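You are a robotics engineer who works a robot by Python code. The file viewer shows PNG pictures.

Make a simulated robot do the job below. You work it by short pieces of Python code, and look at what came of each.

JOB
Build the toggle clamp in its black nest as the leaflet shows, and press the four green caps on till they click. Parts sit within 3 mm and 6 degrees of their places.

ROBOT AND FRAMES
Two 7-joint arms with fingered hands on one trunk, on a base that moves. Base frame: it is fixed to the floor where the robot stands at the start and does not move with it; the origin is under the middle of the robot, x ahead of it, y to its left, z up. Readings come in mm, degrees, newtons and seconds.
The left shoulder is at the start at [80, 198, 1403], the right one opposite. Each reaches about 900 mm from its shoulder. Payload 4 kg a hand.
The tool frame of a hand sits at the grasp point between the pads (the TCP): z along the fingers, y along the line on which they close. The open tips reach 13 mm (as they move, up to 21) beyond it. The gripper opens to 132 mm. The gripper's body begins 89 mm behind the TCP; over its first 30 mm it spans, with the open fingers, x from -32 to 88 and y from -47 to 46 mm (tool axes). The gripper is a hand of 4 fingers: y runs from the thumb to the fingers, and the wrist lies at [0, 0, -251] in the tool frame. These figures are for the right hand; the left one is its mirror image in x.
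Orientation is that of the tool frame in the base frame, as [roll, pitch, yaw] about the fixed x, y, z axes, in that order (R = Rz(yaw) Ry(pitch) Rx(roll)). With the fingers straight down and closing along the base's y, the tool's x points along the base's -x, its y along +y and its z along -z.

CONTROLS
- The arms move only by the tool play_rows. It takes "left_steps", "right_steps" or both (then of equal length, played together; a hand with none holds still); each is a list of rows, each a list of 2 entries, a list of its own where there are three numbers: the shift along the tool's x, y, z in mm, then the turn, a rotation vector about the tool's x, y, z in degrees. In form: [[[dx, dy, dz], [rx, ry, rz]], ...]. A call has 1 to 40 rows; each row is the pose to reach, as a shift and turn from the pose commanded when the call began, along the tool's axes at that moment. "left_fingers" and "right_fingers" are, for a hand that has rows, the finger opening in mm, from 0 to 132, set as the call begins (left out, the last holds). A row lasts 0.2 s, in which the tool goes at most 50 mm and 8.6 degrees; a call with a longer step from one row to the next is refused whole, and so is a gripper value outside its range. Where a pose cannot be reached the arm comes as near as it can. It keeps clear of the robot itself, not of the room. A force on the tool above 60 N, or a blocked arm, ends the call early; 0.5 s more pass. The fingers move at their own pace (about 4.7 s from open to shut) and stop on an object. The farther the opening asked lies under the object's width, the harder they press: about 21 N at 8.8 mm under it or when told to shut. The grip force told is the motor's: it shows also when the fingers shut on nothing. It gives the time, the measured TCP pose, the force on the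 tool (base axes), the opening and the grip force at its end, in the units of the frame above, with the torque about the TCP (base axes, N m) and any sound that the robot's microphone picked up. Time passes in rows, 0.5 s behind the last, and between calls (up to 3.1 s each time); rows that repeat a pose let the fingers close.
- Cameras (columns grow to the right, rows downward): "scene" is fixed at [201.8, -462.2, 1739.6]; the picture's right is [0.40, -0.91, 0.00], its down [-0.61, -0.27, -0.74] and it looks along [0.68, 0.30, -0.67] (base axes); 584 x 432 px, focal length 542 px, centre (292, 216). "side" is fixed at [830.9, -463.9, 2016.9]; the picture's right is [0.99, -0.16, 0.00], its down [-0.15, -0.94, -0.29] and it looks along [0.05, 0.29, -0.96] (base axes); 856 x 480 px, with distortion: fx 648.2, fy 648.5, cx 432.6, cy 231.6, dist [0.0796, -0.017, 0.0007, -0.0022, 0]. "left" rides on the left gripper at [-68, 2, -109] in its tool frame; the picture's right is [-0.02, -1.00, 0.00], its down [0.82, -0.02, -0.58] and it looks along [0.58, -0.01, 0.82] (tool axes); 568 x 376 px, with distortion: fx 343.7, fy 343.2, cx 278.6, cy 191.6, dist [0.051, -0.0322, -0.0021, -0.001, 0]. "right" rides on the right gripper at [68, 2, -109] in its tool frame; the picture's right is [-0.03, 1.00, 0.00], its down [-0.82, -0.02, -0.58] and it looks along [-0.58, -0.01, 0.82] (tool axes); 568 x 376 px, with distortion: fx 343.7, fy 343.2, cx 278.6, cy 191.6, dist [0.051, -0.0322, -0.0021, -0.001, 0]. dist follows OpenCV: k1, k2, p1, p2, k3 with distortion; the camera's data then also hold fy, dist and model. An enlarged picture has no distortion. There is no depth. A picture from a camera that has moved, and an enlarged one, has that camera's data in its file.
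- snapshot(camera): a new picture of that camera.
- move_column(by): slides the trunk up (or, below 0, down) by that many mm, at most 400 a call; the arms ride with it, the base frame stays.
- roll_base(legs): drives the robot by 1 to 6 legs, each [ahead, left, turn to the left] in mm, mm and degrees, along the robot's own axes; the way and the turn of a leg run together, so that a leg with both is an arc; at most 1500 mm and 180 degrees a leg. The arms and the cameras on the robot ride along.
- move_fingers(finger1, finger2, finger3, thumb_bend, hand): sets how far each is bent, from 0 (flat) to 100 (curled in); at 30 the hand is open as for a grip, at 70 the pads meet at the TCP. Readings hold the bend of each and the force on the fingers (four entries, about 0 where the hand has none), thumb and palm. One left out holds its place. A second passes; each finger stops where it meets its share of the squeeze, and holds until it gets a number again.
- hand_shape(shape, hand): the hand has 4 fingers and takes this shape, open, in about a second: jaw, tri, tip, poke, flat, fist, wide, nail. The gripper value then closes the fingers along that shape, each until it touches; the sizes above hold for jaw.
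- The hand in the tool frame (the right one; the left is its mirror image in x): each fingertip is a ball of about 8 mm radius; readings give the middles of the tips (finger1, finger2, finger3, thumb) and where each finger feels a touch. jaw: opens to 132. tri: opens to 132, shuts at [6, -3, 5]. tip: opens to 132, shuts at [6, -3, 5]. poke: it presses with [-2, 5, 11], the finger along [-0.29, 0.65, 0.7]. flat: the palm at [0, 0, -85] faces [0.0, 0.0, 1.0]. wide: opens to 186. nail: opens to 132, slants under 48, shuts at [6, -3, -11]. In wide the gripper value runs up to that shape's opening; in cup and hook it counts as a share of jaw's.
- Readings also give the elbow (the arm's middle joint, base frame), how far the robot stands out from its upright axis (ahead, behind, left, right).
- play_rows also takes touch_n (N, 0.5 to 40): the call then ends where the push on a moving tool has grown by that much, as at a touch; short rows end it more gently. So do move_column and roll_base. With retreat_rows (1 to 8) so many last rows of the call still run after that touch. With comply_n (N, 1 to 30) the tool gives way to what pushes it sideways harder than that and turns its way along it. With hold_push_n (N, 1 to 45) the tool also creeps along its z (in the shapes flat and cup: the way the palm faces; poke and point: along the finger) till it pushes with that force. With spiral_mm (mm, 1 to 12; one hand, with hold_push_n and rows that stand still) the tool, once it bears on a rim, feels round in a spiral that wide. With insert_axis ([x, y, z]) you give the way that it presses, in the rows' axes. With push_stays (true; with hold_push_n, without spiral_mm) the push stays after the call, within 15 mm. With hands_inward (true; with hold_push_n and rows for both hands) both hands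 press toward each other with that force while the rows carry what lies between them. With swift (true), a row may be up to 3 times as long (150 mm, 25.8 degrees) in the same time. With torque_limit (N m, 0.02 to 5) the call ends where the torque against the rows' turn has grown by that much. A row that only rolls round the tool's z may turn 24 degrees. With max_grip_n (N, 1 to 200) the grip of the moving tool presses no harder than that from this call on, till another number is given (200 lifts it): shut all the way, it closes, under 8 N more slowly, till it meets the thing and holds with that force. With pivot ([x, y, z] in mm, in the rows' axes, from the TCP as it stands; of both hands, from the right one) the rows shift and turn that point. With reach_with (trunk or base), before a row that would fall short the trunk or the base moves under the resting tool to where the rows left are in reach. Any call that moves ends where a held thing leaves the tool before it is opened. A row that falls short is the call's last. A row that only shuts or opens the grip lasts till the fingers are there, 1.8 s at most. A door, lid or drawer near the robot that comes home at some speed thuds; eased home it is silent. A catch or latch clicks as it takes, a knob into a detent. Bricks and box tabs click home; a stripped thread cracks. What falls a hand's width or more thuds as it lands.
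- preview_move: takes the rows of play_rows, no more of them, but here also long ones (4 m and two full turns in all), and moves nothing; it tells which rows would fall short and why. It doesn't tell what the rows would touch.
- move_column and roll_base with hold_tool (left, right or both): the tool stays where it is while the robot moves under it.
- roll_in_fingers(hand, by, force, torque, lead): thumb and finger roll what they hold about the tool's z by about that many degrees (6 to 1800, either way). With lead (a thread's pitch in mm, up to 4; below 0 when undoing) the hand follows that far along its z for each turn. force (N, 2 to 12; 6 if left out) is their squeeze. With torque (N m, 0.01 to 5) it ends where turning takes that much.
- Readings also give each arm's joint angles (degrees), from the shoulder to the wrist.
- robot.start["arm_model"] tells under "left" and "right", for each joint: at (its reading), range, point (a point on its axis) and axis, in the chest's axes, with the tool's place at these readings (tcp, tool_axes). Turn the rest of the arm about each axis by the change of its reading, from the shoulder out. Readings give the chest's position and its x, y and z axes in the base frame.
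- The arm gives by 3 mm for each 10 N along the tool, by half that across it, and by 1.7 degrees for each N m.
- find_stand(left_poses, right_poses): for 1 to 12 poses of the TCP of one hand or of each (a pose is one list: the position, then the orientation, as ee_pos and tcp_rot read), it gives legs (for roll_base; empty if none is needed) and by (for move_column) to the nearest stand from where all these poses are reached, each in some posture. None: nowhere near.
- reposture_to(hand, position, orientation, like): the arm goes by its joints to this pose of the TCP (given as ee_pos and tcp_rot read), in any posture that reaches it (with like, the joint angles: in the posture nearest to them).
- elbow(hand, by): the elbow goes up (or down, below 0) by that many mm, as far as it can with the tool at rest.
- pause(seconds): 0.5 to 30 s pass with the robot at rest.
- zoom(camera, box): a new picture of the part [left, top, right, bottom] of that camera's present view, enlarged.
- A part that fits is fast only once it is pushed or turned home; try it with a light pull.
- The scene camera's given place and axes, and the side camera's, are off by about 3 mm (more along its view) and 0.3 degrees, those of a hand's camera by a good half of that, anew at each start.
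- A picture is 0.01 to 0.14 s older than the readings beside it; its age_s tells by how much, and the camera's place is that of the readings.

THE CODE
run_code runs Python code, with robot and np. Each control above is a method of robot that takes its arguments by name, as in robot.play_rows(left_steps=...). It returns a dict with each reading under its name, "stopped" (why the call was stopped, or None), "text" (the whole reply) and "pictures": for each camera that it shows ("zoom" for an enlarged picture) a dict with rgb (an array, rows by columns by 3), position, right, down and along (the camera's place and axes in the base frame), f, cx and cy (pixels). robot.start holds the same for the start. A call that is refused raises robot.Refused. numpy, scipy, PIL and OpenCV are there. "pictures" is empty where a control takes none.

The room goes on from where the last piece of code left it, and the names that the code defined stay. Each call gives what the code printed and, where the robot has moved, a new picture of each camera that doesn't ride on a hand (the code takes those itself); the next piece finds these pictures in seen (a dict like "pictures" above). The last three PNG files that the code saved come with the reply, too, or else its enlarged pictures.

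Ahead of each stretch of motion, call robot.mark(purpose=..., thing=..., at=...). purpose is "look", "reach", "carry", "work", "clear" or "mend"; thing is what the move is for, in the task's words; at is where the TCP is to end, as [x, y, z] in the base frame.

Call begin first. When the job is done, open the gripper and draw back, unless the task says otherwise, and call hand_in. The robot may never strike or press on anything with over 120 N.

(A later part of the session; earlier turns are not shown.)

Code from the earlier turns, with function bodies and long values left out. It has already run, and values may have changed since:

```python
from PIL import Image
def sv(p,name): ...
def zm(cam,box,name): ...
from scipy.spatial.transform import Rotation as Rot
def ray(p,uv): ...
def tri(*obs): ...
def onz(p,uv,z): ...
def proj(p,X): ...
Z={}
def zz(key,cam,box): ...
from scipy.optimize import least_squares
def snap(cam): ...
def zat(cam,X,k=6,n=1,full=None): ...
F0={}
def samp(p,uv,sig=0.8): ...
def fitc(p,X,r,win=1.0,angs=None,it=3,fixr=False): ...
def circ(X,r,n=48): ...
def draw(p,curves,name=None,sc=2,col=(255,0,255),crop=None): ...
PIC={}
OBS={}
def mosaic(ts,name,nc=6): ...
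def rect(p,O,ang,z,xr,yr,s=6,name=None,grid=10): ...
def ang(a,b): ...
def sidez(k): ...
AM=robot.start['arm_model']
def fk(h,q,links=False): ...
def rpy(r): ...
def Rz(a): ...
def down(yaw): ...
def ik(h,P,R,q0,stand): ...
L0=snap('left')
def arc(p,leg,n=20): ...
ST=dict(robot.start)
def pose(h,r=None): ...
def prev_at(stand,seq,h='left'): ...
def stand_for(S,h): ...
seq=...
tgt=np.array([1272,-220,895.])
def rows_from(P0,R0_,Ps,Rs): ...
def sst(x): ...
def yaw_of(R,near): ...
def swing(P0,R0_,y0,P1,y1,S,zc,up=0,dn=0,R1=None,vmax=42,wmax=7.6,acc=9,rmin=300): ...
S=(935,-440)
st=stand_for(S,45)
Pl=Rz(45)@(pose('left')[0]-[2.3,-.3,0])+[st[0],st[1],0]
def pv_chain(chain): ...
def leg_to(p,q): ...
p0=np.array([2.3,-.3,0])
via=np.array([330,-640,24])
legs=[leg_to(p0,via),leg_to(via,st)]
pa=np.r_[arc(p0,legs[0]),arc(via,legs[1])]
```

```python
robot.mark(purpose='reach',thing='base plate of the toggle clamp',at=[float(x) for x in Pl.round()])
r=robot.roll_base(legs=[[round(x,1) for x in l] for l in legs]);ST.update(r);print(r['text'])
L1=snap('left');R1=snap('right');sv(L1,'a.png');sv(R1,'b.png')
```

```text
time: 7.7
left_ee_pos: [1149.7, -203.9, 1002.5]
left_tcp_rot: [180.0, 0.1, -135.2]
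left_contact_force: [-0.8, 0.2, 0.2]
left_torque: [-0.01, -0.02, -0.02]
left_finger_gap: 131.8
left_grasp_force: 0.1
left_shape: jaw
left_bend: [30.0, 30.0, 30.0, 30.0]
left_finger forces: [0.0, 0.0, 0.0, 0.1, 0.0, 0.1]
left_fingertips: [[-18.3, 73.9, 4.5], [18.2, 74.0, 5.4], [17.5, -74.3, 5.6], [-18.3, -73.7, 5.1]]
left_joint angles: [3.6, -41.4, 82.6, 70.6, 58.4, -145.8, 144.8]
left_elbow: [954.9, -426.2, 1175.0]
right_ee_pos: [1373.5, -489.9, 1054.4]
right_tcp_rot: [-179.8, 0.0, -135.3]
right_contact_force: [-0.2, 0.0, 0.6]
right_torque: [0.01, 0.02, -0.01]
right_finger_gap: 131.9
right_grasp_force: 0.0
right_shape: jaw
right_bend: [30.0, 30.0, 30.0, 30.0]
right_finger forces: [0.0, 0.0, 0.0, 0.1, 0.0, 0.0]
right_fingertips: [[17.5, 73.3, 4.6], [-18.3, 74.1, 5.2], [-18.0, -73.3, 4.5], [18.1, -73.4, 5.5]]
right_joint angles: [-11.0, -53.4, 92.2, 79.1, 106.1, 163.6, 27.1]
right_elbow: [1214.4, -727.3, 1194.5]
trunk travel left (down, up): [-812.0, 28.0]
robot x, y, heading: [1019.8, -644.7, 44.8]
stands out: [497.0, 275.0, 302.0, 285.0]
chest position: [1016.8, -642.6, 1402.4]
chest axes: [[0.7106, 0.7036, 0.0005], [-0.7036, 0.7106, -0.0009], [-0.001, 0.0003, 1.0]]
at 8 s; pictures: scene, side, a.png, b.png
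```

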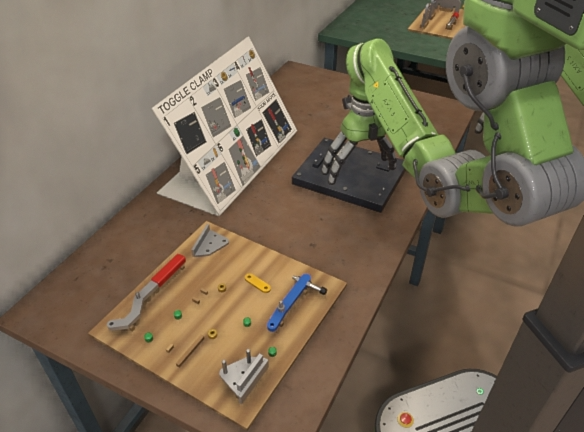

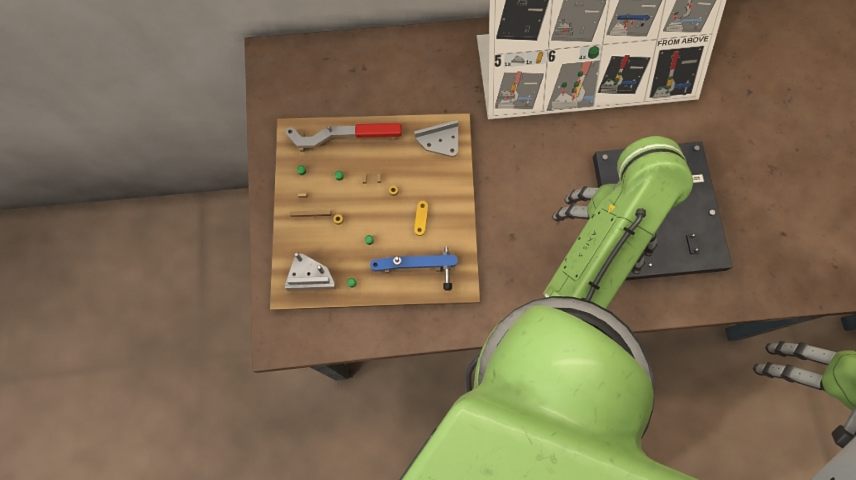

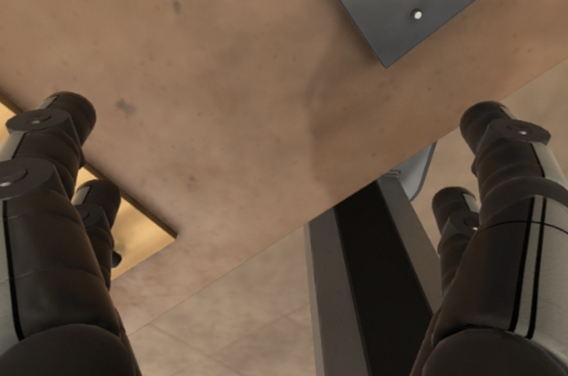

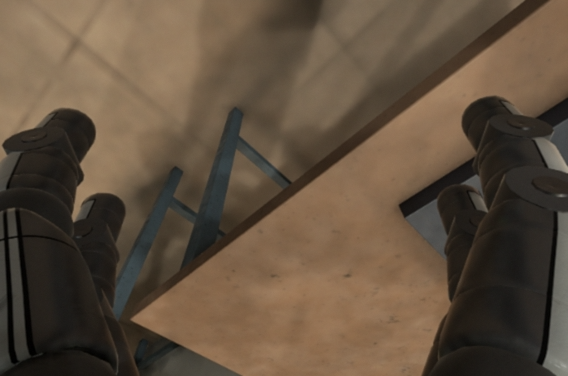

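```python
p=zat('left',F0['n1'],k=5,n=2,full=L1);X,r_,e,uv=fitc(p,onz(L1,(418,15),F0['n1'][2]),1.9);OBS['n1','l1']=(p,uv,r_,e);print('n1 left',X,r_,e)
HP={'r0':pose('right',robot.start),'l1':pose('left')}
S=(np.array(ST['chest position'])+Rz(44.75)@[78.5,197.4,0])[:2];print(S)
CMD={h:pose(h) for h in ['left','right']};YAW={'left':224.8,'right':224.7}
CMD['left']=(CMD['left'][0],down(224.8))
LOG=[]
def show(r,h='left'):
    print('t',r['time'],'stop:',r['stopped'],'| pos',r[h+'_ee_pos'],'rot',r[h+'_tcp_rot'],'F',r[h+'_contact_force'],'T',r[h+'_torque'],'gap',r[h+'_finger_gap'],'grip',r[h+'_grasp_force'])
    print('   tips',r[h+'_fingertips'],'ff',r[h+'_finger forces'],'bend',r[h+'_bend'],'q',r[h+'_joint angles'],'chest z',r['chest position'][2])
    for l in r['text'].split('\n'):
        if l.split(':')[0] not in robot.start: print('   >>',l)
def play(Ps,Rs,h='left',fingers=None,other=None,**kw):
    a={h+'_steps':rows_from(*CMD[h],Ps,Rs)}
    if fingers is not None: a[h+'_fingers']=fingers
    if other: a[other[0]+'_steps']=rows_from(*CMD[other[0]],other[1],other[2])
    r=robot.play_rows(**a,**kw);ST.update(r);LOG.append((Ps[-1],Rs[-1],r));show(r,h)
    if r['stopped'] or kw.get('hold_push_n') or kw.get('comply_n'):
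        CMD[h]=(pose(h)[0],pose(h)[1] if kw.get('comply_n') or not np.allclose(Rs[-1],CMD[h][1],atol=2e-3) else Rs[-1])
    else:
        CMD[h]=(np.array(Ps[-1],float),Rs[-1]);print('   meas-cmd',pose(h)[0]-CMD[h][0],np.degrees(Rot.from_matrix(pose(h)[1]@CMD[h][1].T).as_rotvec()))
    if other: CMD[other[0]]=(np.array(other[1][-1]),other[2][-1])
    YAW[h]=yaw_of(Rs[0],YAW[h])
    for R in Rs: YAW[h]=yaw_of(R,YAW[h])
    return r
def mark(p,t,at): robot.mark(purpose=p,thing=t,at=[round(float(x),1) for x in at])
def W(O,a,xy,z): return np.r_[np.array(O)[:2]+Rz(a)[:2,:2]@np.array(xy,float),z]
G=W(F0['bh1'],-7.2,(15,-15.2),952)+[0,2,0]
Ps,Rs=swing(*CMD['left'],YAW['left'],G,172.8,S,None,dn=10,vmax=34,acc=7);n=len(Ps);print(n,G)
Pr=np.array([1350,-450,950.]);Rr=down(290)@rpy([0,-20,0]);P0_,R0_=CMD['right'];rv=Rot.from_matrix(R0_.T@Rr).as_rotvec()
u=sst(np.arange(1,n+1)/n);oth=('right',[P0_+x*(Pr-P0_) for x in u],[R0_@Rot.from_rotvec(x*rv).as_matrix() for x in u])
t=robot.preview_move(left_steps=rows_from(*CMD['left'],Ps,Rs),right_steps=rows_from(*CMD['right'],oth[1],oth[2]))['text'];print(t)
if 'short' not in t:
    mark('reach','base plate of the toggle clamp',G)
    r=play(Ps,Rs,fingers=20,other=oth);show(r,'right')
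    L1=snap('left');R1=snap('right');sv(L1,'a.png');sv(R1,'b.png');sv(zat('scene',G+[0,0,-10],k=3),'c.png')
```

```text
n1 left [1235.46 -239.54  871.72] 1.8964616155784226 0.010634031062840742
[ 933.58 -447.14]
21 [ 640.07 -176.82  952.  ]
every row is in reach
left fingertips at the last pose, as now bent (base frame): [[669.0, -104.0, 947.0], [633.0, -100.0, 947.0], [614.0, -247.0, 947.0], [650.0, -251.0, 947.0]]
right fingertips at the last pose, as now bent (base frame): [[1287.0, -490.0, 939.0], [1275.0, -458.0, 952.0], [1414.0, -407.0, 951.0], [1426.0, -439.0, 939.0]]
t 9.1 stop: stopped in row 4 (left hand): the arm was blocked (arm near the robot's body); the commanded pose is now the measured one | pos [1142.0, -197.7, 1001.3] rot [-180.0, -0.2, -136.9] F [1.2, 0.9, 0.1] T [0.01, 0.02, -0.02] gap 82.1 grip 0.1
   tips [[-18.4, 44.3, 5.4], [18.3, 43.7, 5.0], [18.0, -44.3, 4.8], [-17.7, -50.7, 6.2]] ff [0.0, 0.0, 0.0, 0.0, 0.1, 0.0] bend [48.0, 48.0, 48.0, 42.0] q [5.5, -41.5, 81.8, 72.0, 59.8, -147.6, 142.8] chest z 1399.6
   >> left joints allow a turn about the tool's z of: [330.0, -30.0]
   >> right joints allow a turn about the tool's z of: [140.0, -200.0]
   >> stops so far: 1
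   >> stopped in row 4 (left hand): the arm was blocked (arm near the robot's body); the commanded pose is now the measured one
t 9.1 stop: stopped in row 4 (left hand): the arm was blocked (arm near the robot's body); the commanded pose is now the measured one | pos [1375.0, -489.1, 1050.5] rot [179.9, 0.1, -134.3] F [-0.5, 0.1, 0.4] T [0.0, -0.02, 0.03] gap 131.9 grip 0.0
   tips [[17.5, 73.3, 4.6], [-18.3, 74.1, 5.2], [-18.0, -73.3, 4.5], [18.1, -73.4, 5.5]] ff [0.0, 0.1, 0.0, 0.0, 0.1, 0.1] bend [30.0, 30.0, 30.0, 30.0] q [-11.0, -53.3, 91.9, 79.5, 106.5, 163.3, 26.4] chest z 1399.6
   >> left joints allow a turn about the tool's z of: [330.0, -30.0]
   >> right joints allow a turn about the tool's z of: [140.0, -200.0]
   >> stops so far: 1
   >> stopped in row 4 (left hand): the arm was blocked (arm near the robot's body); the commanded pose is now the measured one
at 10 s; pictures: scene, side, a.png, b.png, c.png
```

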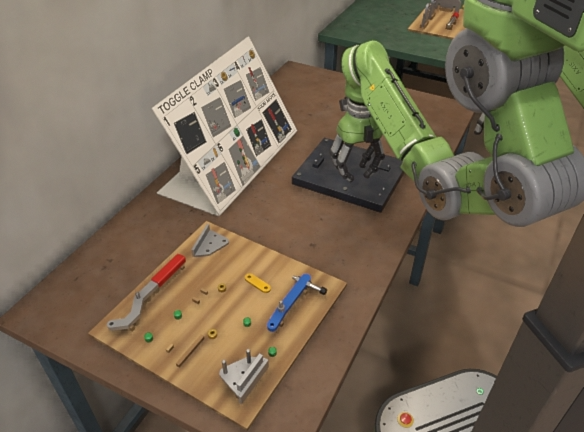

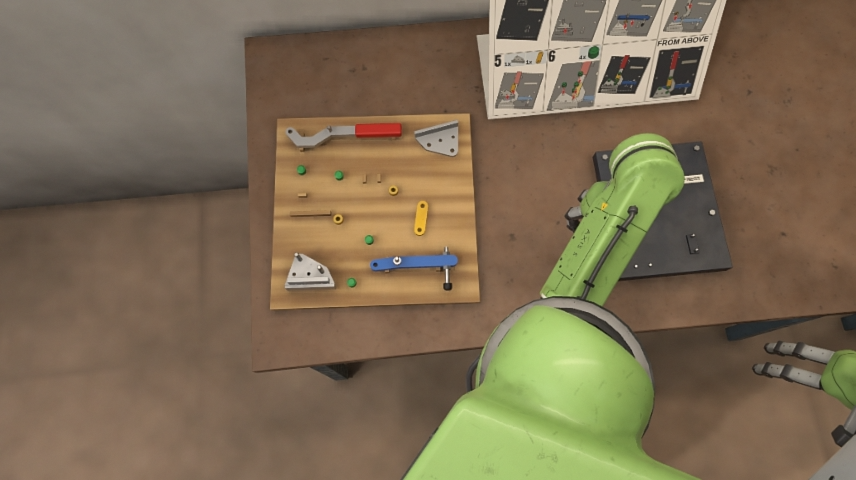

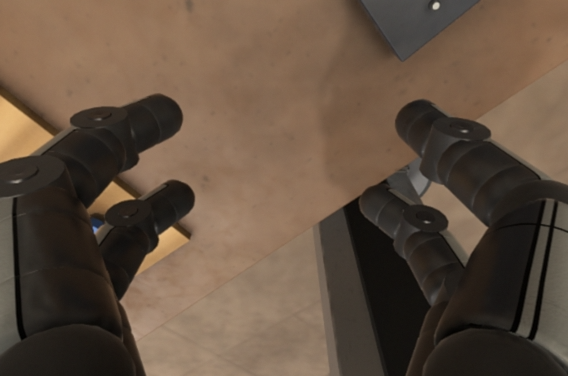

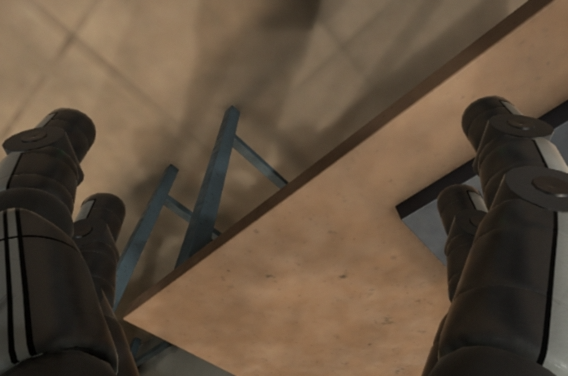

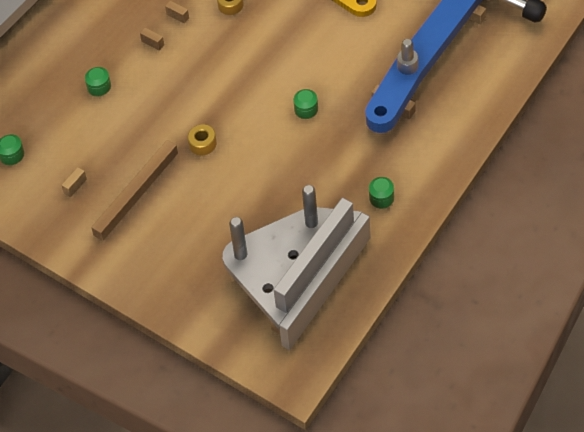

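```python
p=zat('left',F0['n1'],k=5,n=2,full=L1);X,r_,e,uv=fitc(p,onz(L1,(436,6),F0['n1'][2]),1.9);OBS['n1','l2']=(p,uv,r_,e);print('n1 left',X,r_,e);HP['l2']=pose('left')
CMD={h:pose(h) for h in ['left','right']};YAW['left']=223.1
def timed(Q,R0_,y0,y1,R1=None,vmax=40,wmax=7.6,acc=8):
    R1=down(y1) if R1 is None else R1
    e0=Rot.from_matrix(down(y0).T@R0_).as_rotvec();e1=Rot.from_matrix(down(y1).T@R1).as_rotvec()
    turn=np.hypot(y1-y0,np.degrees(np.linalg.norm(e1-e0)))
    ds=np.maximum(np.linalg.norm(np.diff(Q[:,:3],axis=0),axis=1),np.diff(Q[:,3])*turn*vmax/wmax)+1e-9
    L=np.r_[0,np.cumsum(ds)]
    for n in range(1,200):
        i=np.arange(n);v=np.minimum(vmax,np.minimum(acc*(i+0.8),acc*(n-i-0.3)))
        if v.sum()>=L[-1]: break
    l=np.cumsum(v)/v.sum()*L[-1]
    Wp=np.stack([np.interp(l,L,Q[:,j]) for j in range(4)],-1)
    return list(Wp[:,:3]),[down(y0+u*(y1-y0))@Rot.from_rotvec(e0+u*(e1-e0)).as_matrix() for u in Wp[:,3]]
P0=CMD['left'][0];t=np.linspace(0,1,1000)
d0,d1=P0[:2]-S,G[:2]-S;a0,a1=np.arctan2(d0[1],d0[0]),np.arctan2(d1[1],d1[0]);r0,r1=np.linalg.norm(d0),np.linalg.norm(d1)
e=lambda x:1-(1-np.clip(x,0,1))**2
s=sst((t-0.08)/0.92);a=a0+s*(a1-a0);rr=r0+(425-r0)*e(t/0.3)+(r1-425)*sst((t-.6)/.4)
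Q=np.c_[S[0]+rr*np.cos(a),S[1]+rr*np.sin(a),P0[2]+(965-P0[2])*e(t/0.3)+(G[2]-965)*(1-e((1-t)/0.3)),s]
Ps,Rs=timed(Q,CMD['left'][1],YAW['left'],172.8,vmax=36,acc=7);n=len(Ps);print(n)
P0_,R0_=CMD['right'];rv=Rot.from_matrix(R0_.T@Rr).as_rotvec()
u=sst(np.arange(1,n+1)/n);oth=('right',[P0_+x*(Pr-P0_) for x in u],[R0_@Rot.from_rotvec(x*rv).as_matrix() for x in u])
t=robot.preview_move(left_steps=rows_from(*CMD['left'],Ps,Rs),right_steps=rows_from(*CMD['right'],oth[1],oth[2]))['text'];print(t)
if 'short' not in t:
    mark('reach','base plate of the toggle clamp',G)
    r=play(Ps,Rs,fingers=20,other=oth);show(r,'right')
    L1=snap('left');R1=snap('right');sv(L1,'a.png');sv(R1,'b.png');sv(zat('scene',G+[0,0,-10],k=3),'c.png')
```

```text
n1 left [1234.35 -239.62  871.72] 1.8971457111129897 0.017796315935156598
25
every row is in reach
left fingertips at the last pose, as now bent (base frame): [[659.0, -163.0, 946.0], [623.0, -158.0, 946.0], [619.0, -194.0, 946.0], [654.0, -204.0, 945.0]]
right fingertips at the last pose, as now bent (base frame): [[1285.0, -490.0, 941.0], [1273.0, -458.0, 953.0], [1412.0, -408.0, 953.0], [1424.0, -439.0, 941.0]]
t 15.9 stop: None | pos [638.2, -179.0, 950.1] rot [179.9, 0.3, 173.0] F [0.9, 0.5, -0.1] T [0.0, -0.03, -0.03] gap 20.6 grip 0.0
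   tips [[-18.4, 17.8, 4.9], [18.0, 17.5, 5.4], [16.4, -17.7, 6.1], [-17.9, -17.8, 5.4]] ff [0.0, 0.1, 0.0, 0.1, 0.1, 0.1] bend [64.0, 64.0, 64.0, 64.0] q [93.6, -12.9, 54.3, 68.7, 56.1, -142.6, 0.7] chest z 1397.1
   >> left joints allow a turn about the tool's z of: [190.0, -180.0]
   >> right joints allow a turn about the tool's z of: [180.0, -170.0]
   >> stops so far: 1
   meas-cmd [-1.87 -2.18 -1.9 ] [ 0.06 -0.31  0.2 ]
t 15.9 stop: None | pos [1348.9, -449.6, 951.8] rot [179.9, 19.8, -70.0] F [0.1, -0.6, 0.2] T [-0.02, 0.0, 0.0] gap 131.9 grip 0.1
   tips [[17.5, 73.3, 4.6], [-18.3, 74.1, 5.2], [-18.0, -73.3, 4.5], [18.1, -73.4, 5.5]] ff [0.0, 0.1, 0.0, 0.0, 0.0, 0.0] bend [30.0, 30.0, 30.0, 30.0] q [-5.1, -42.4, 54.4, 98.1, 154.3, 123.8, -8.7] chest z 1397.1
   >> left joints allow a turn about the tool's z of: [190.0, -180.0]
   >> right joints allow a turn about the tool's z of: [180.0, -170.0]
   >> stops so far: 1
at 16 s; pictures: scene, side, a.png, b.png, c.png
```

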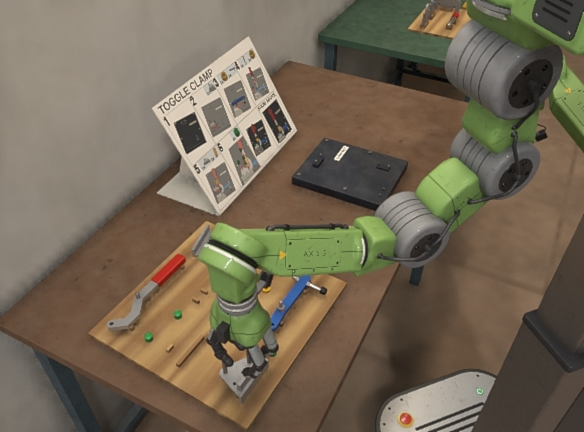

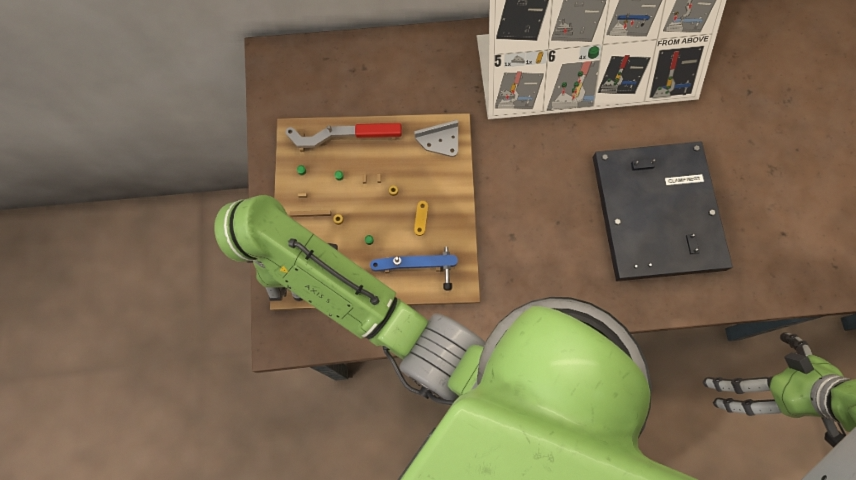

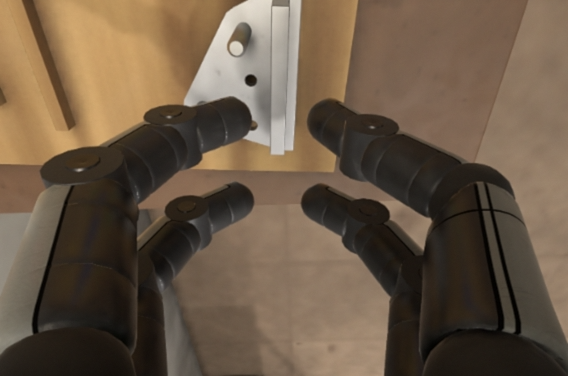

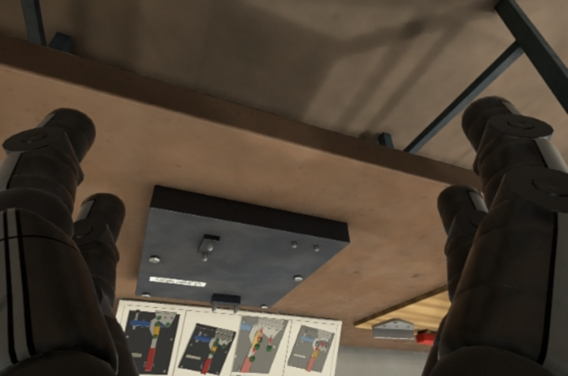

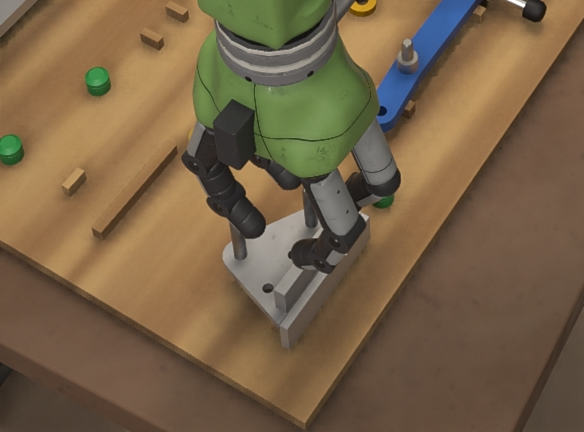

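```python
def to_tool(p,P,R):
    q={k:v for k,v in p.items()}
    q['position']=R.T@(p['position']-P)
    for k in ['right','down','along']: q[k]=R.T@p[k]
    return q
for nm,p,ps in [('L0',L0,pose('left',robot.start)),('L1',L1,pose('left'))]:
    q=to_tool(p,*ps);print(nm,q['position'],np.round(q['right'],4).tolist(),np.round(q['down'],4).tolist(),np.round(q['along'],4).tolist())
def sph(p,C,r,n=48):
    d=np.array(C,float)-p['position'];D=np.linalg.norm(d);d/=D
    e1=np.cross(p['down'],d);e1/=np.linalg.norm(e1);e2=np.cross(d,e1);a=np.linspace(0,2*np.pi,n)[:,None]
    return np.array(C)-d*r*r/D+r*np.sqrt(1-r*r/D/D)*(np.cos(a)*e1+np.sin(a)*e2)
P,R=pose('left');HP['l3']=(P,R)
pf=zat('left',P+R@[0,0,0],k=2,n=4,full=L1);qf=to_tool(pf,P,R);qf['rgb']=255*(qf['rgb']/255)**0.6
draw(qf,[sph(qf,[x,y*17.8,5.2],8) for x in(-18,18) for y in(-1,1)],'a.png')
q0=to_tool(L0,*pose('left',robot.start));q0['rgb']=255*(q0['rgb']/255)**0.6;q0.pop('_s',None)
draw(q0,[sph(q0,[x,y*74,5],8) for x in(-18,18) for y in(-1,1)],'b.png')
tl=[]
for k,uv0,r0_ in [('bB',(235,47),2.75),('bh2',(250.5,80),3.25)]:
    X0=onz(L1,uv0,F0[k][2]);p=zat('left',X0,k=5,n=2,full=L1);X,r_,e_,uv=fitc(p,X0,r0_);OBS[k,'l3']=(p,uv,r_,e_);print(k,X,X-F0[k],r_,e_)
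pb=zat('left',F0['bh2']+[0,-5,10],k=2,n=2,full=L1);sv(pb,'c.png')
```

```text
L0 [ -67.6     0.92 -108.4 ] [-0.0267, -0.9997, 0.0011] [0.8158, -0.0225, -0.578] [0.5778, -0.0146, 0.816]
L1 [ -68.28    2.66 -108.94] [-0.0264, -0.9996, 0.0005] [0.8159, -0.0219, -0.5778] [0.5776, -0.0148, 0.8162]
bB [ 674.66 -164.35  911.93] [-2.42  0.69  0.  ] 2.673709042268197 0.004157275854706155
bh2 [ 650.89 -164.4   876.52] [-2.05  0.7   0.  ] 3.2715363321104074 0.010573037047937913
at 16 s; pictures: a.png, b.png, c.png
```

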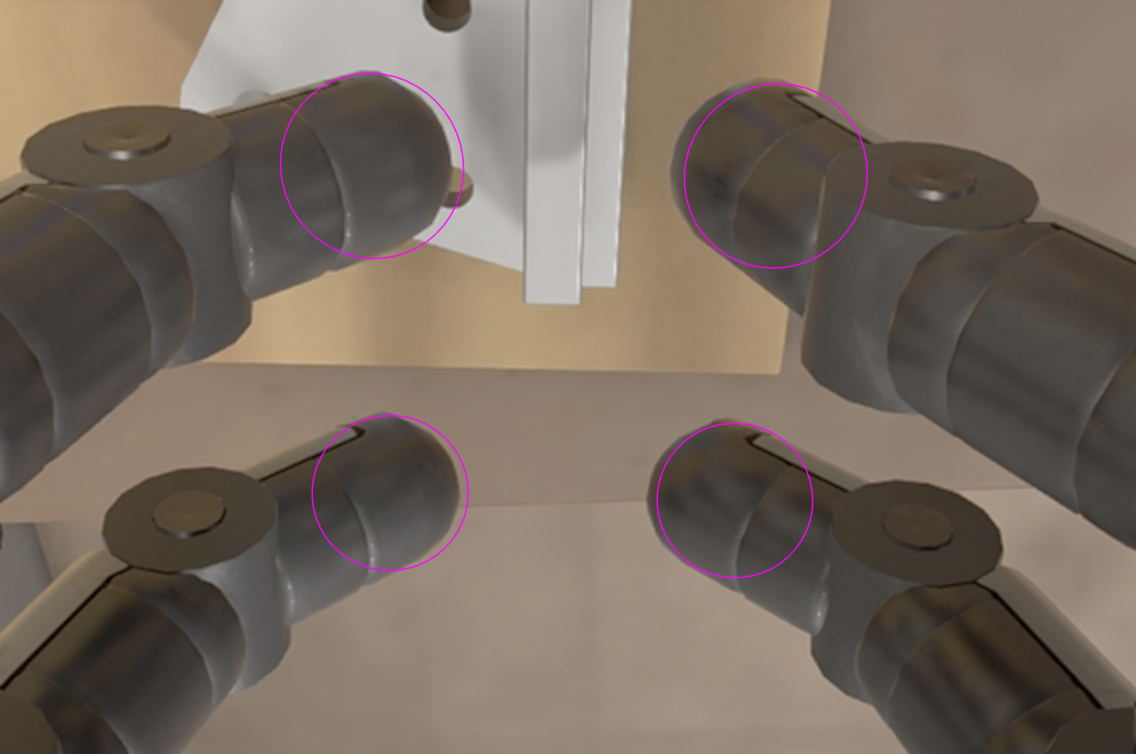

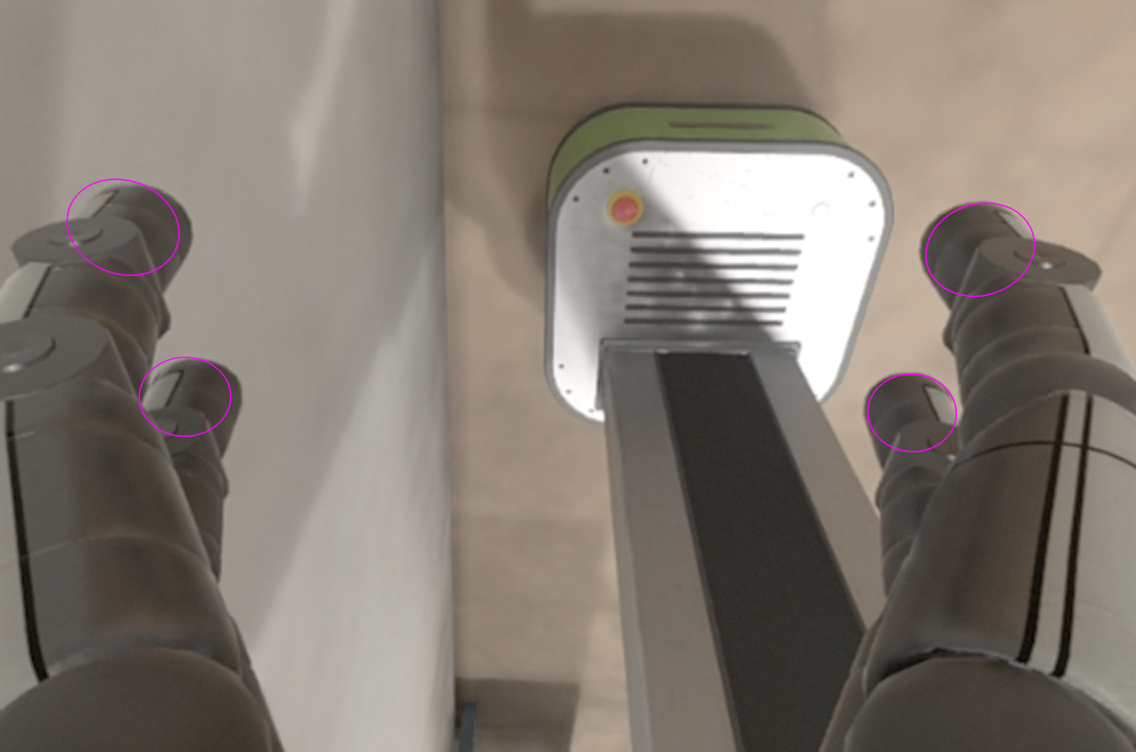

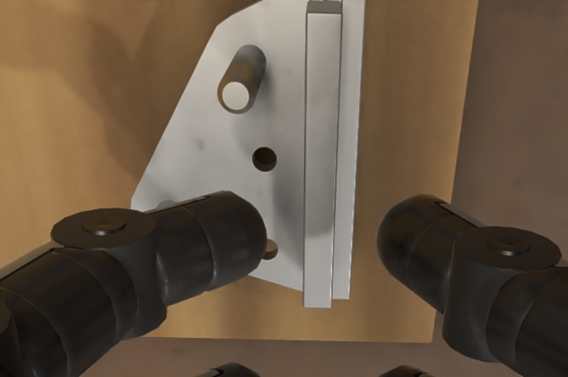

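```python
r=robot.snapshot(camera='left');print(list(r.keys()),r['text'][:300]);print(r['pictures']['left']['position'],L1['position'])
tl=[]
for k,uv0,r0_ in [('n1',(316,250),1.9),('n2',(294,246),1.9),('g1',(208,251),1.4),('g2',(204,260),1.4),('bolt1',(298,279),4.6),('bolt2',(154,260),4.6),('bolt3',(146,295),4.6),('bolt4',(264,307),4.6)]:
    p=zat('right',F0[k],k=6,n=3,full=R1);PIC[k,'r1']=p
    uv=proj(p,F0[k]);print(k,uv)
    p=dict(p);p['rgb']=255*(p['rgb']/255)**0.7
    tl.append(draw(p,[circ(F0[k],r0_)],sc=3,crop=(uv[0],uv[1],45)))
mosaic(tl,'a.png',4)
p=zat('right',[1290,-235,875],k=2.4,n=3,full=R1);PIC['nest','r1']=p;p=dict(p);p['rgb']=255*(p['rgb']/255)**0.7;draw(p,[],'b.png')
p=zat('right',onz(R1,(230,345),900),k=2.4,n=3,full=R1);Image.fromarray(draw(p,[])[::-1,::-1]).save('c.png')
```

```text
['stopped', 'text', 'taken', 'pictures'] taken
[ 705.7 -184.8 1059.4] [ 705.7 -184.8 1059.4]
n1 [284.41 188.48]
n2 [283.97 188.35]
g1 [282.98 188.1 ]
g2 [282.82 188.13]
bolt1 [283.89 188.71]
bolt2 [282.54 188.08]
bolt3 [282.6  187.99]
bolt4 [283.73 188.81]
at 16 s; pictures: a.png, b.png, c.png
```

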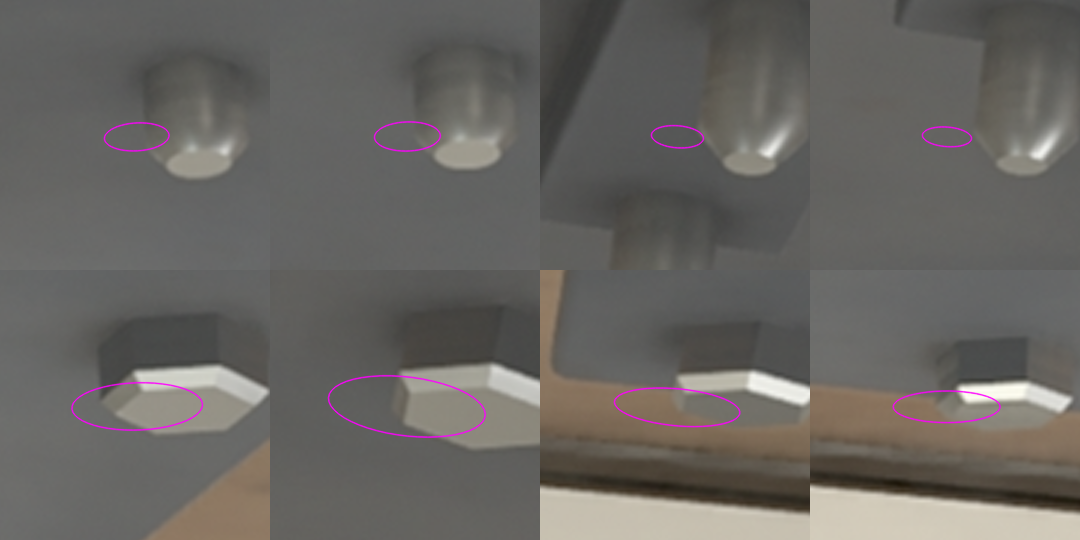

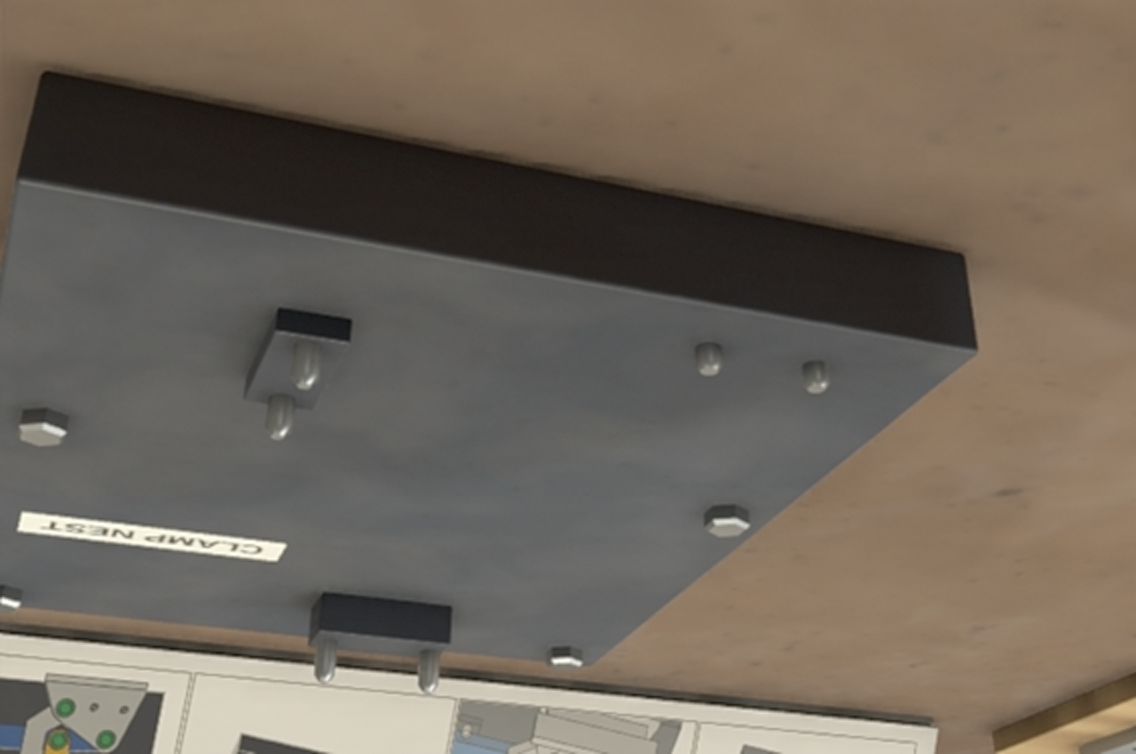

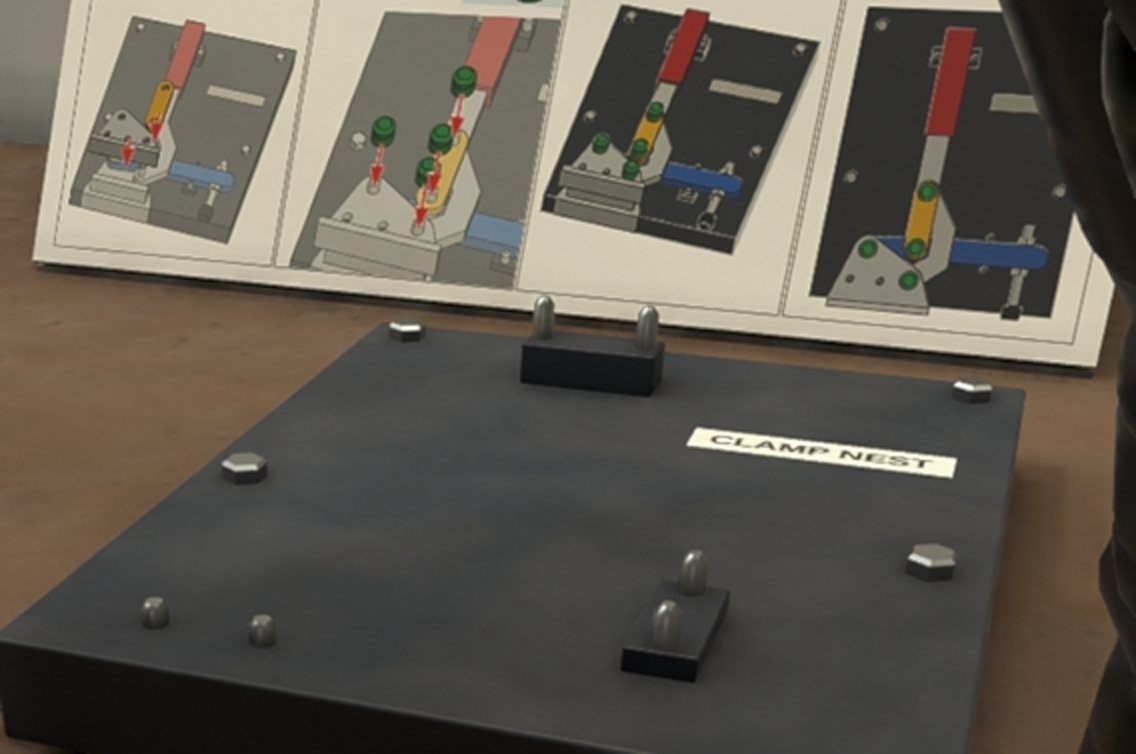

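```python
for k,duv,r0_ in [('n1',(62/3,26/3),1.9),('n2',(60/3,18/3),1.9),('g1',(72/3,27/3),1.4),('g2',(75/3,28/3),1.4)]:
    p=PIC[k,'r1'];X0=onz(p,proj(p,F0[k])+duv,F0[k][2]);X,r_,e_,uv=fitc(p,X0,r0_,win=0.6,fixr=True);OBS[k,'r1']=(p,uv,r_,e_);print(k,uv-proj(p,X0),e_)
tl=[]
for k,uvb in [('g3',(428.5,691)),('g4',(325,681))]:
    X0=onz(PIC['nest','r1'],np.array(uvb)/2-0.25,F0[k][2]);p=zat('right',X0,k=6,n=3,full=R1);X,r_,e_,uv=fitc(p,X0,1.4,win=0.8,fixr=True);OBS[k,'r1']=(p,uv,r_,e_)
    tl.append(draw(p,[circ(X,1.4)],sc=4,crop=(uv[0],uv[1],25)))
mosaic(tl,'a.png',2)
bad=[(k,'r0') for k in ['cap4','ring1','ring2','lk1','lk2','hH','hP']]+[(k,'scene') for k in ['g1','g2','g3','g4','ring1']]
use=[k for k in OBS if k not in bad and not k[0].startswith('bolt')]
def corr(p,c):
    q={k:v for k,v in p.items()};Rm=Rot.from_rotvec(np.radians(c[3:])).as_matrix()
    q['position']=p['position']+c[:3]
    for k in ['right','down','along']: q[k]=Rm@p[k]
    return q
def BA(use):
    pts=sorted({k for k,v in use});vs=sorted({v for k,v in use})
    x0=np.r_[np.concatenate([F0[k] for k in pts]),np.zeros(6*len(vs)),np.zeros(6)]
    def un(x): return dict(zip(pts,x[:3*len(pts)].reshape(-1,3))),dict(zip(vs,x[3*len(pts):-6].reshape(-1,6))),x[-6:]
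    def f(x):
        X,C,m=un(x);o=[]
        for k,v in use:
            p,uv=OBS[k,v][:2];q=corr(p,C[v]);o+=list((proj(q,X[k])-uv)/(0.35 if v in('side','scene') else 1.0))
        for v in vs:
            c=C[v]
            if v in('side','scene'): o+=list(c/[3,3,3,.25,.25,.25])
            elif v[0]=='l': o+=list(c/[.6,.6,.6,.15,.15,.15])
            else: o+=list((c-np.r_[HP[v][1]@m[:3],HP[v][1]@m[3:]])/[.6,.6,.6,.1,.1,.1])
        o+=list(m/[1,1,1,.12,.12,.12])
        for g in [['cap1','cap2','cap3','cap4'],['lk1','lk2','tA','tB','th1','th2'],['ring1','ring2'],['bh1','bh2'],['bA','bB'],['n1','n2'],['g1','g2'],['g3','g4']]:
            zs=np.array([X[k][2] for k in g]);o+=list((zs-zs.mean())/0.05)
        for a,b,d in [('bh1','bh2',26),('n1','n2',26),('th1','th2',26),('lk1','lk2',48),('hH','hP',76)]: o.append((np.linalg.norm((X[a]-X[b])[:2])-d)/0.1)
        return np.array(o)
    s=least_squares(f,x0,loss='soft_l1');print('cost',s.cost,len(s.fun)-len(x0));return un(s.x)
HP['r1']=pose('right')
F,CC,m=BA(use)
for k in F: print(k,F[k],F[k]-F0[k])
for v in CC: print(v,CC[v])
print(m)
print('base',ang(F['bh1'],F['bh2']),ang(F['bA'],F['bB'])-ang([10,27],[50,3]),'nest',ang(F['n1'],F['n2']),ang(F['g1'],F['g2'])-90,ang(F['g3'],F['g4']))
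for a in(-3,-3.2,-3.3): print(a,[(Rz(a).T@(F[k]-F['n1'])).round(2) for k in ['n2','g1','g2','g3','g4']])
```

```text
n1 [-0.11  0.31] 0.04921362187613876
n2 [ 0.   -0.01] 0.06565227988766542
g1 [ 0.04 -0.03] 0.05026606156925939
g2 [0.02 0.05] 0.05945303120379383
cost 7.502477738592931 77
aH [ 770.19 -165.09  869.42] [-2.56  0.69 -0.88]
aP [ 810.34 -165.97  894.76] [-2.64  1.02 -1.23]
bA [ 637.87 -135.92  910.95] [-2.49  0.45 -0.78]
bB [ 674.57 -164.55  910.94] [-2.51  0.5  -0.99]
bh1 [ 624.74 -161.45  875.46] [-2.36  0.41 -1.07]
bh2 [ 650.54 -164.63  875.45] [-2.41  0.48 -1.07]
cap1 [ 722.73 -188.15  864.04] [-2.59  0.74 -1.54]
cap2 [ 764.13 -112.65  864.03] [-2.74  0.77 -0.71]
cap3 [654.02  45.11 864.05] [-3.08  0.73 -0.66]
cap4 [723.61  23.42 864.04] [-3.14  0.95 -0.32]
g1 [1346.16 -228.62  880.59] [-2.69  2.13 -0.88]
g2 [1347.6  -201.29  880.59] [-2.95  1.9  -0.55]
g3 [1279.76  -49.43  889.63] [-3.31  1.44 -0.57]
g4 [1311.12  -51.11  889.63] [-3.15  1.77 -1.11]
hH [643.02 121.11 871.46] [-2.99  0.62 -1.9 ]
hP [718.43 111.95 886.6 ] [-3.16  0.9  -2.16]
lk1 [872.39 -61.39 855.46] [-2.66  1.07 -1.51]
lk2 [ 859.46 -107.59  855.46] [-2.62  1.08 -1.57]
n1 [1235.38 -240.11  871.14] [-2.97  1.83 -0.58]
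n2 [1261.34 -241.38  871.13] [-2.7   1.88 -1.15]
ring1 [821.91 -22.49 859.46] [-2.93  0.98 -1.5 ]
ring2 [711.99 -63.75 859.46] [-2.74  0.65 -1.32]
tA [946.2   42.07 855.46] [-2.66  1.65 -2.45]
tB [903.5   60.65 855.46] [-2.92  1.35 -2.06]
th1 [952.69  70.07 855.46] [-2.74  1.55 -2.53]
th2 [926.91  66.71 855.46] [-2.8   1.5  -2.24]
l1 [-0.08 -0.14  0.04 -0.04  0.02 -0.01]
l2 [ 0.38 -0.08  0.09 -0.03 -0.11  0.03]
l3 [ 0.24 -0.25  0.08 -0.03  0.05  0.  ]
r0 [-1.78 -0.12 -0.64 -0.14  0.01 -0.15]
r1 [ 0.57 -0.31 -0.95  0.02 -0.04 -0.18]
scene [-0.48  1.19 -1.   -0.04  0.04  0.17]
side [-2.09  0.23 -2.08 -0.02 -0.    0.06]
[ 1.03 -0.23  0.59  0.1   0.    0.12]
base -7.009002167635061 -6.997085189054406 nest -2.792584659741063 -3.0107611649204244 -3.0606988138568436
-3 [array([25.99,  0.09, -0.01]), array([110.03,  17.27,   9.45]), array([110.03,  44.64,   9.45]), array([ 34.34, 192.74,  18.49]), array([ 65.75, 192.71,  18.49])]
-3.2 [array([25.99,  0.18, -0.01]), array([109.96,  17.66,   9.45]), array([109.87,  45.02,   9.45]), array([ 33.66, 192.86,  18.49]), array([ 65.08, 192.94,  18.49])]
-3.3 [array([25.99,  0.23, -0.01]), array([109.93,  17.85,   9.45]), array([109.79,  45.21,   9.45]), array([ 33.33, 192.92,  18.49]), array([ 64.74, 193.05,  18.49])]
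at 16 s; pictures: a.png
```

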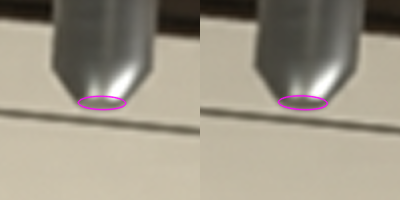

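```python
CT=np.array([-68.1,1.66,-109.05])
al=np.array([0.5777,-0.0147,0.8161]);al/=np.linalg.norm(al);ri=np.array([-0.0265,-0.9996,0.0008]);ri-=al*(ri@al);ri/=np.linalg.norm(ri);dw=np.cross(al,ri)
def tcam(p,P=np.zeros(3),R=np.eye(3)):
    q=dict(p);q.update(position=P+R@CT,right=R@ri,down=R@dw,along=R@al);return q
def cam_pose(p):
    R=np.stack([p['right'],p['down'],p['along']],1)@np.stack([ri,dw,al],0);R=Rot.from_matrix(R).as_matrix();return p['position']-R@CT,R
q=tcam(pf);q2=dict(q);q2['position']=q['position']-[36,0,0]
for a,b in [((127,146),(189,517)),((932,184),(917,527))]:
    print('knuckle face',tri((q,np.array(a)/2),(q2,np.array(b)/2)))
qb=corr(pb,CC['l3']);BO=F['bh1'];BAng=-7.0
for nm,uv,z in [('bar',(303,306),896),('bar',(330,307),896),('bar',(307,13),896),('bar',(341,13),896),('fl',(349,298),875.46)]:
    print(nm,Rz(BAng).T@(onz(qb,uv,z)-BO))
for n,a,b in [('bar1',(86,296),(216,280)),('bar2',(85,325),(234,291)),('bar3',(376,287),(346,108)),('bar4',(377,316),(365,117))]:
    X,e_=tri((corr(Z['s_base'],CC['side']),a),(corr(Z['c_base'],CC['scene']),b));print(n,Rz(BAng).T@(X-BO),e_)
def box(x0,x1,y0,y1,z0,z1):
    t=np.array([[x0,y0],[x1,y0],[x1,y1],[x0,y1],[x0,y0]],float)
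    return [np.c_[t,[z1]*5],np.c_[t,[z0]*5]]+[np.array([[*c,z0],[*c,z1]]) for c in t[:4]]
MB=box(-8,64,-19,-11.5,0,20.4)+box(-16,72,-24,-19,-24,0)+[circ([0,0,0],3.25),circ([26,0,0],3.25),circ([10,27,35.5],2.7),circ([50,3,35.5],2.7),circ([10,27,0],4),circ([50,3,0],4)]
def put(M,O,R): return [np.array(O)+c@R.T for c in M]
draw(qb,put(MB,BO,Rz(BAng)),'a.png',sc=2)
draw(corr(Z['c_base'],CC['scene']),put(MB,BO,Rz(BAng)),'b.png',sc=2)
Pt,Rt=cam_pose(corr(L1,CC['l3']));print('true tcp',Pt,Rot.from_matrix(Rt).as_euler('xyz',degrees=True),'cmd',CMD['left'][0])
```

```text
knuckle face (array([-25.31,  33.47,  -9.33]), np.float64(0.07))
knuckle face (array([-21.11, -33.04,  -2.98]), np.float64(2.48))
bar [ -6.48 -11.08  20.54]
bar [ -6.59 -18.31  20.54]
bar [ 63.29 -11.07  20.54]
bar [ 63.48 -18.2   20.54]
fl [-14.69 -24.49   0.  ]
bar1 [ -7.37 -11.8   21.24] 0.18
bar2 [ -7.49 -18.76  21.11] 0.11
bar3 [ 63.49 -11.35  19.38] 0.12
bar4 [ 63.8  -18.49  19.46] 0.07
true tcp [ 638.64 -178.37  950.13] [179.95   0.26 172.99] cmd [ 640.07 -176.82  952.  ]
at 16 s; pictures: a.png, b.png
```

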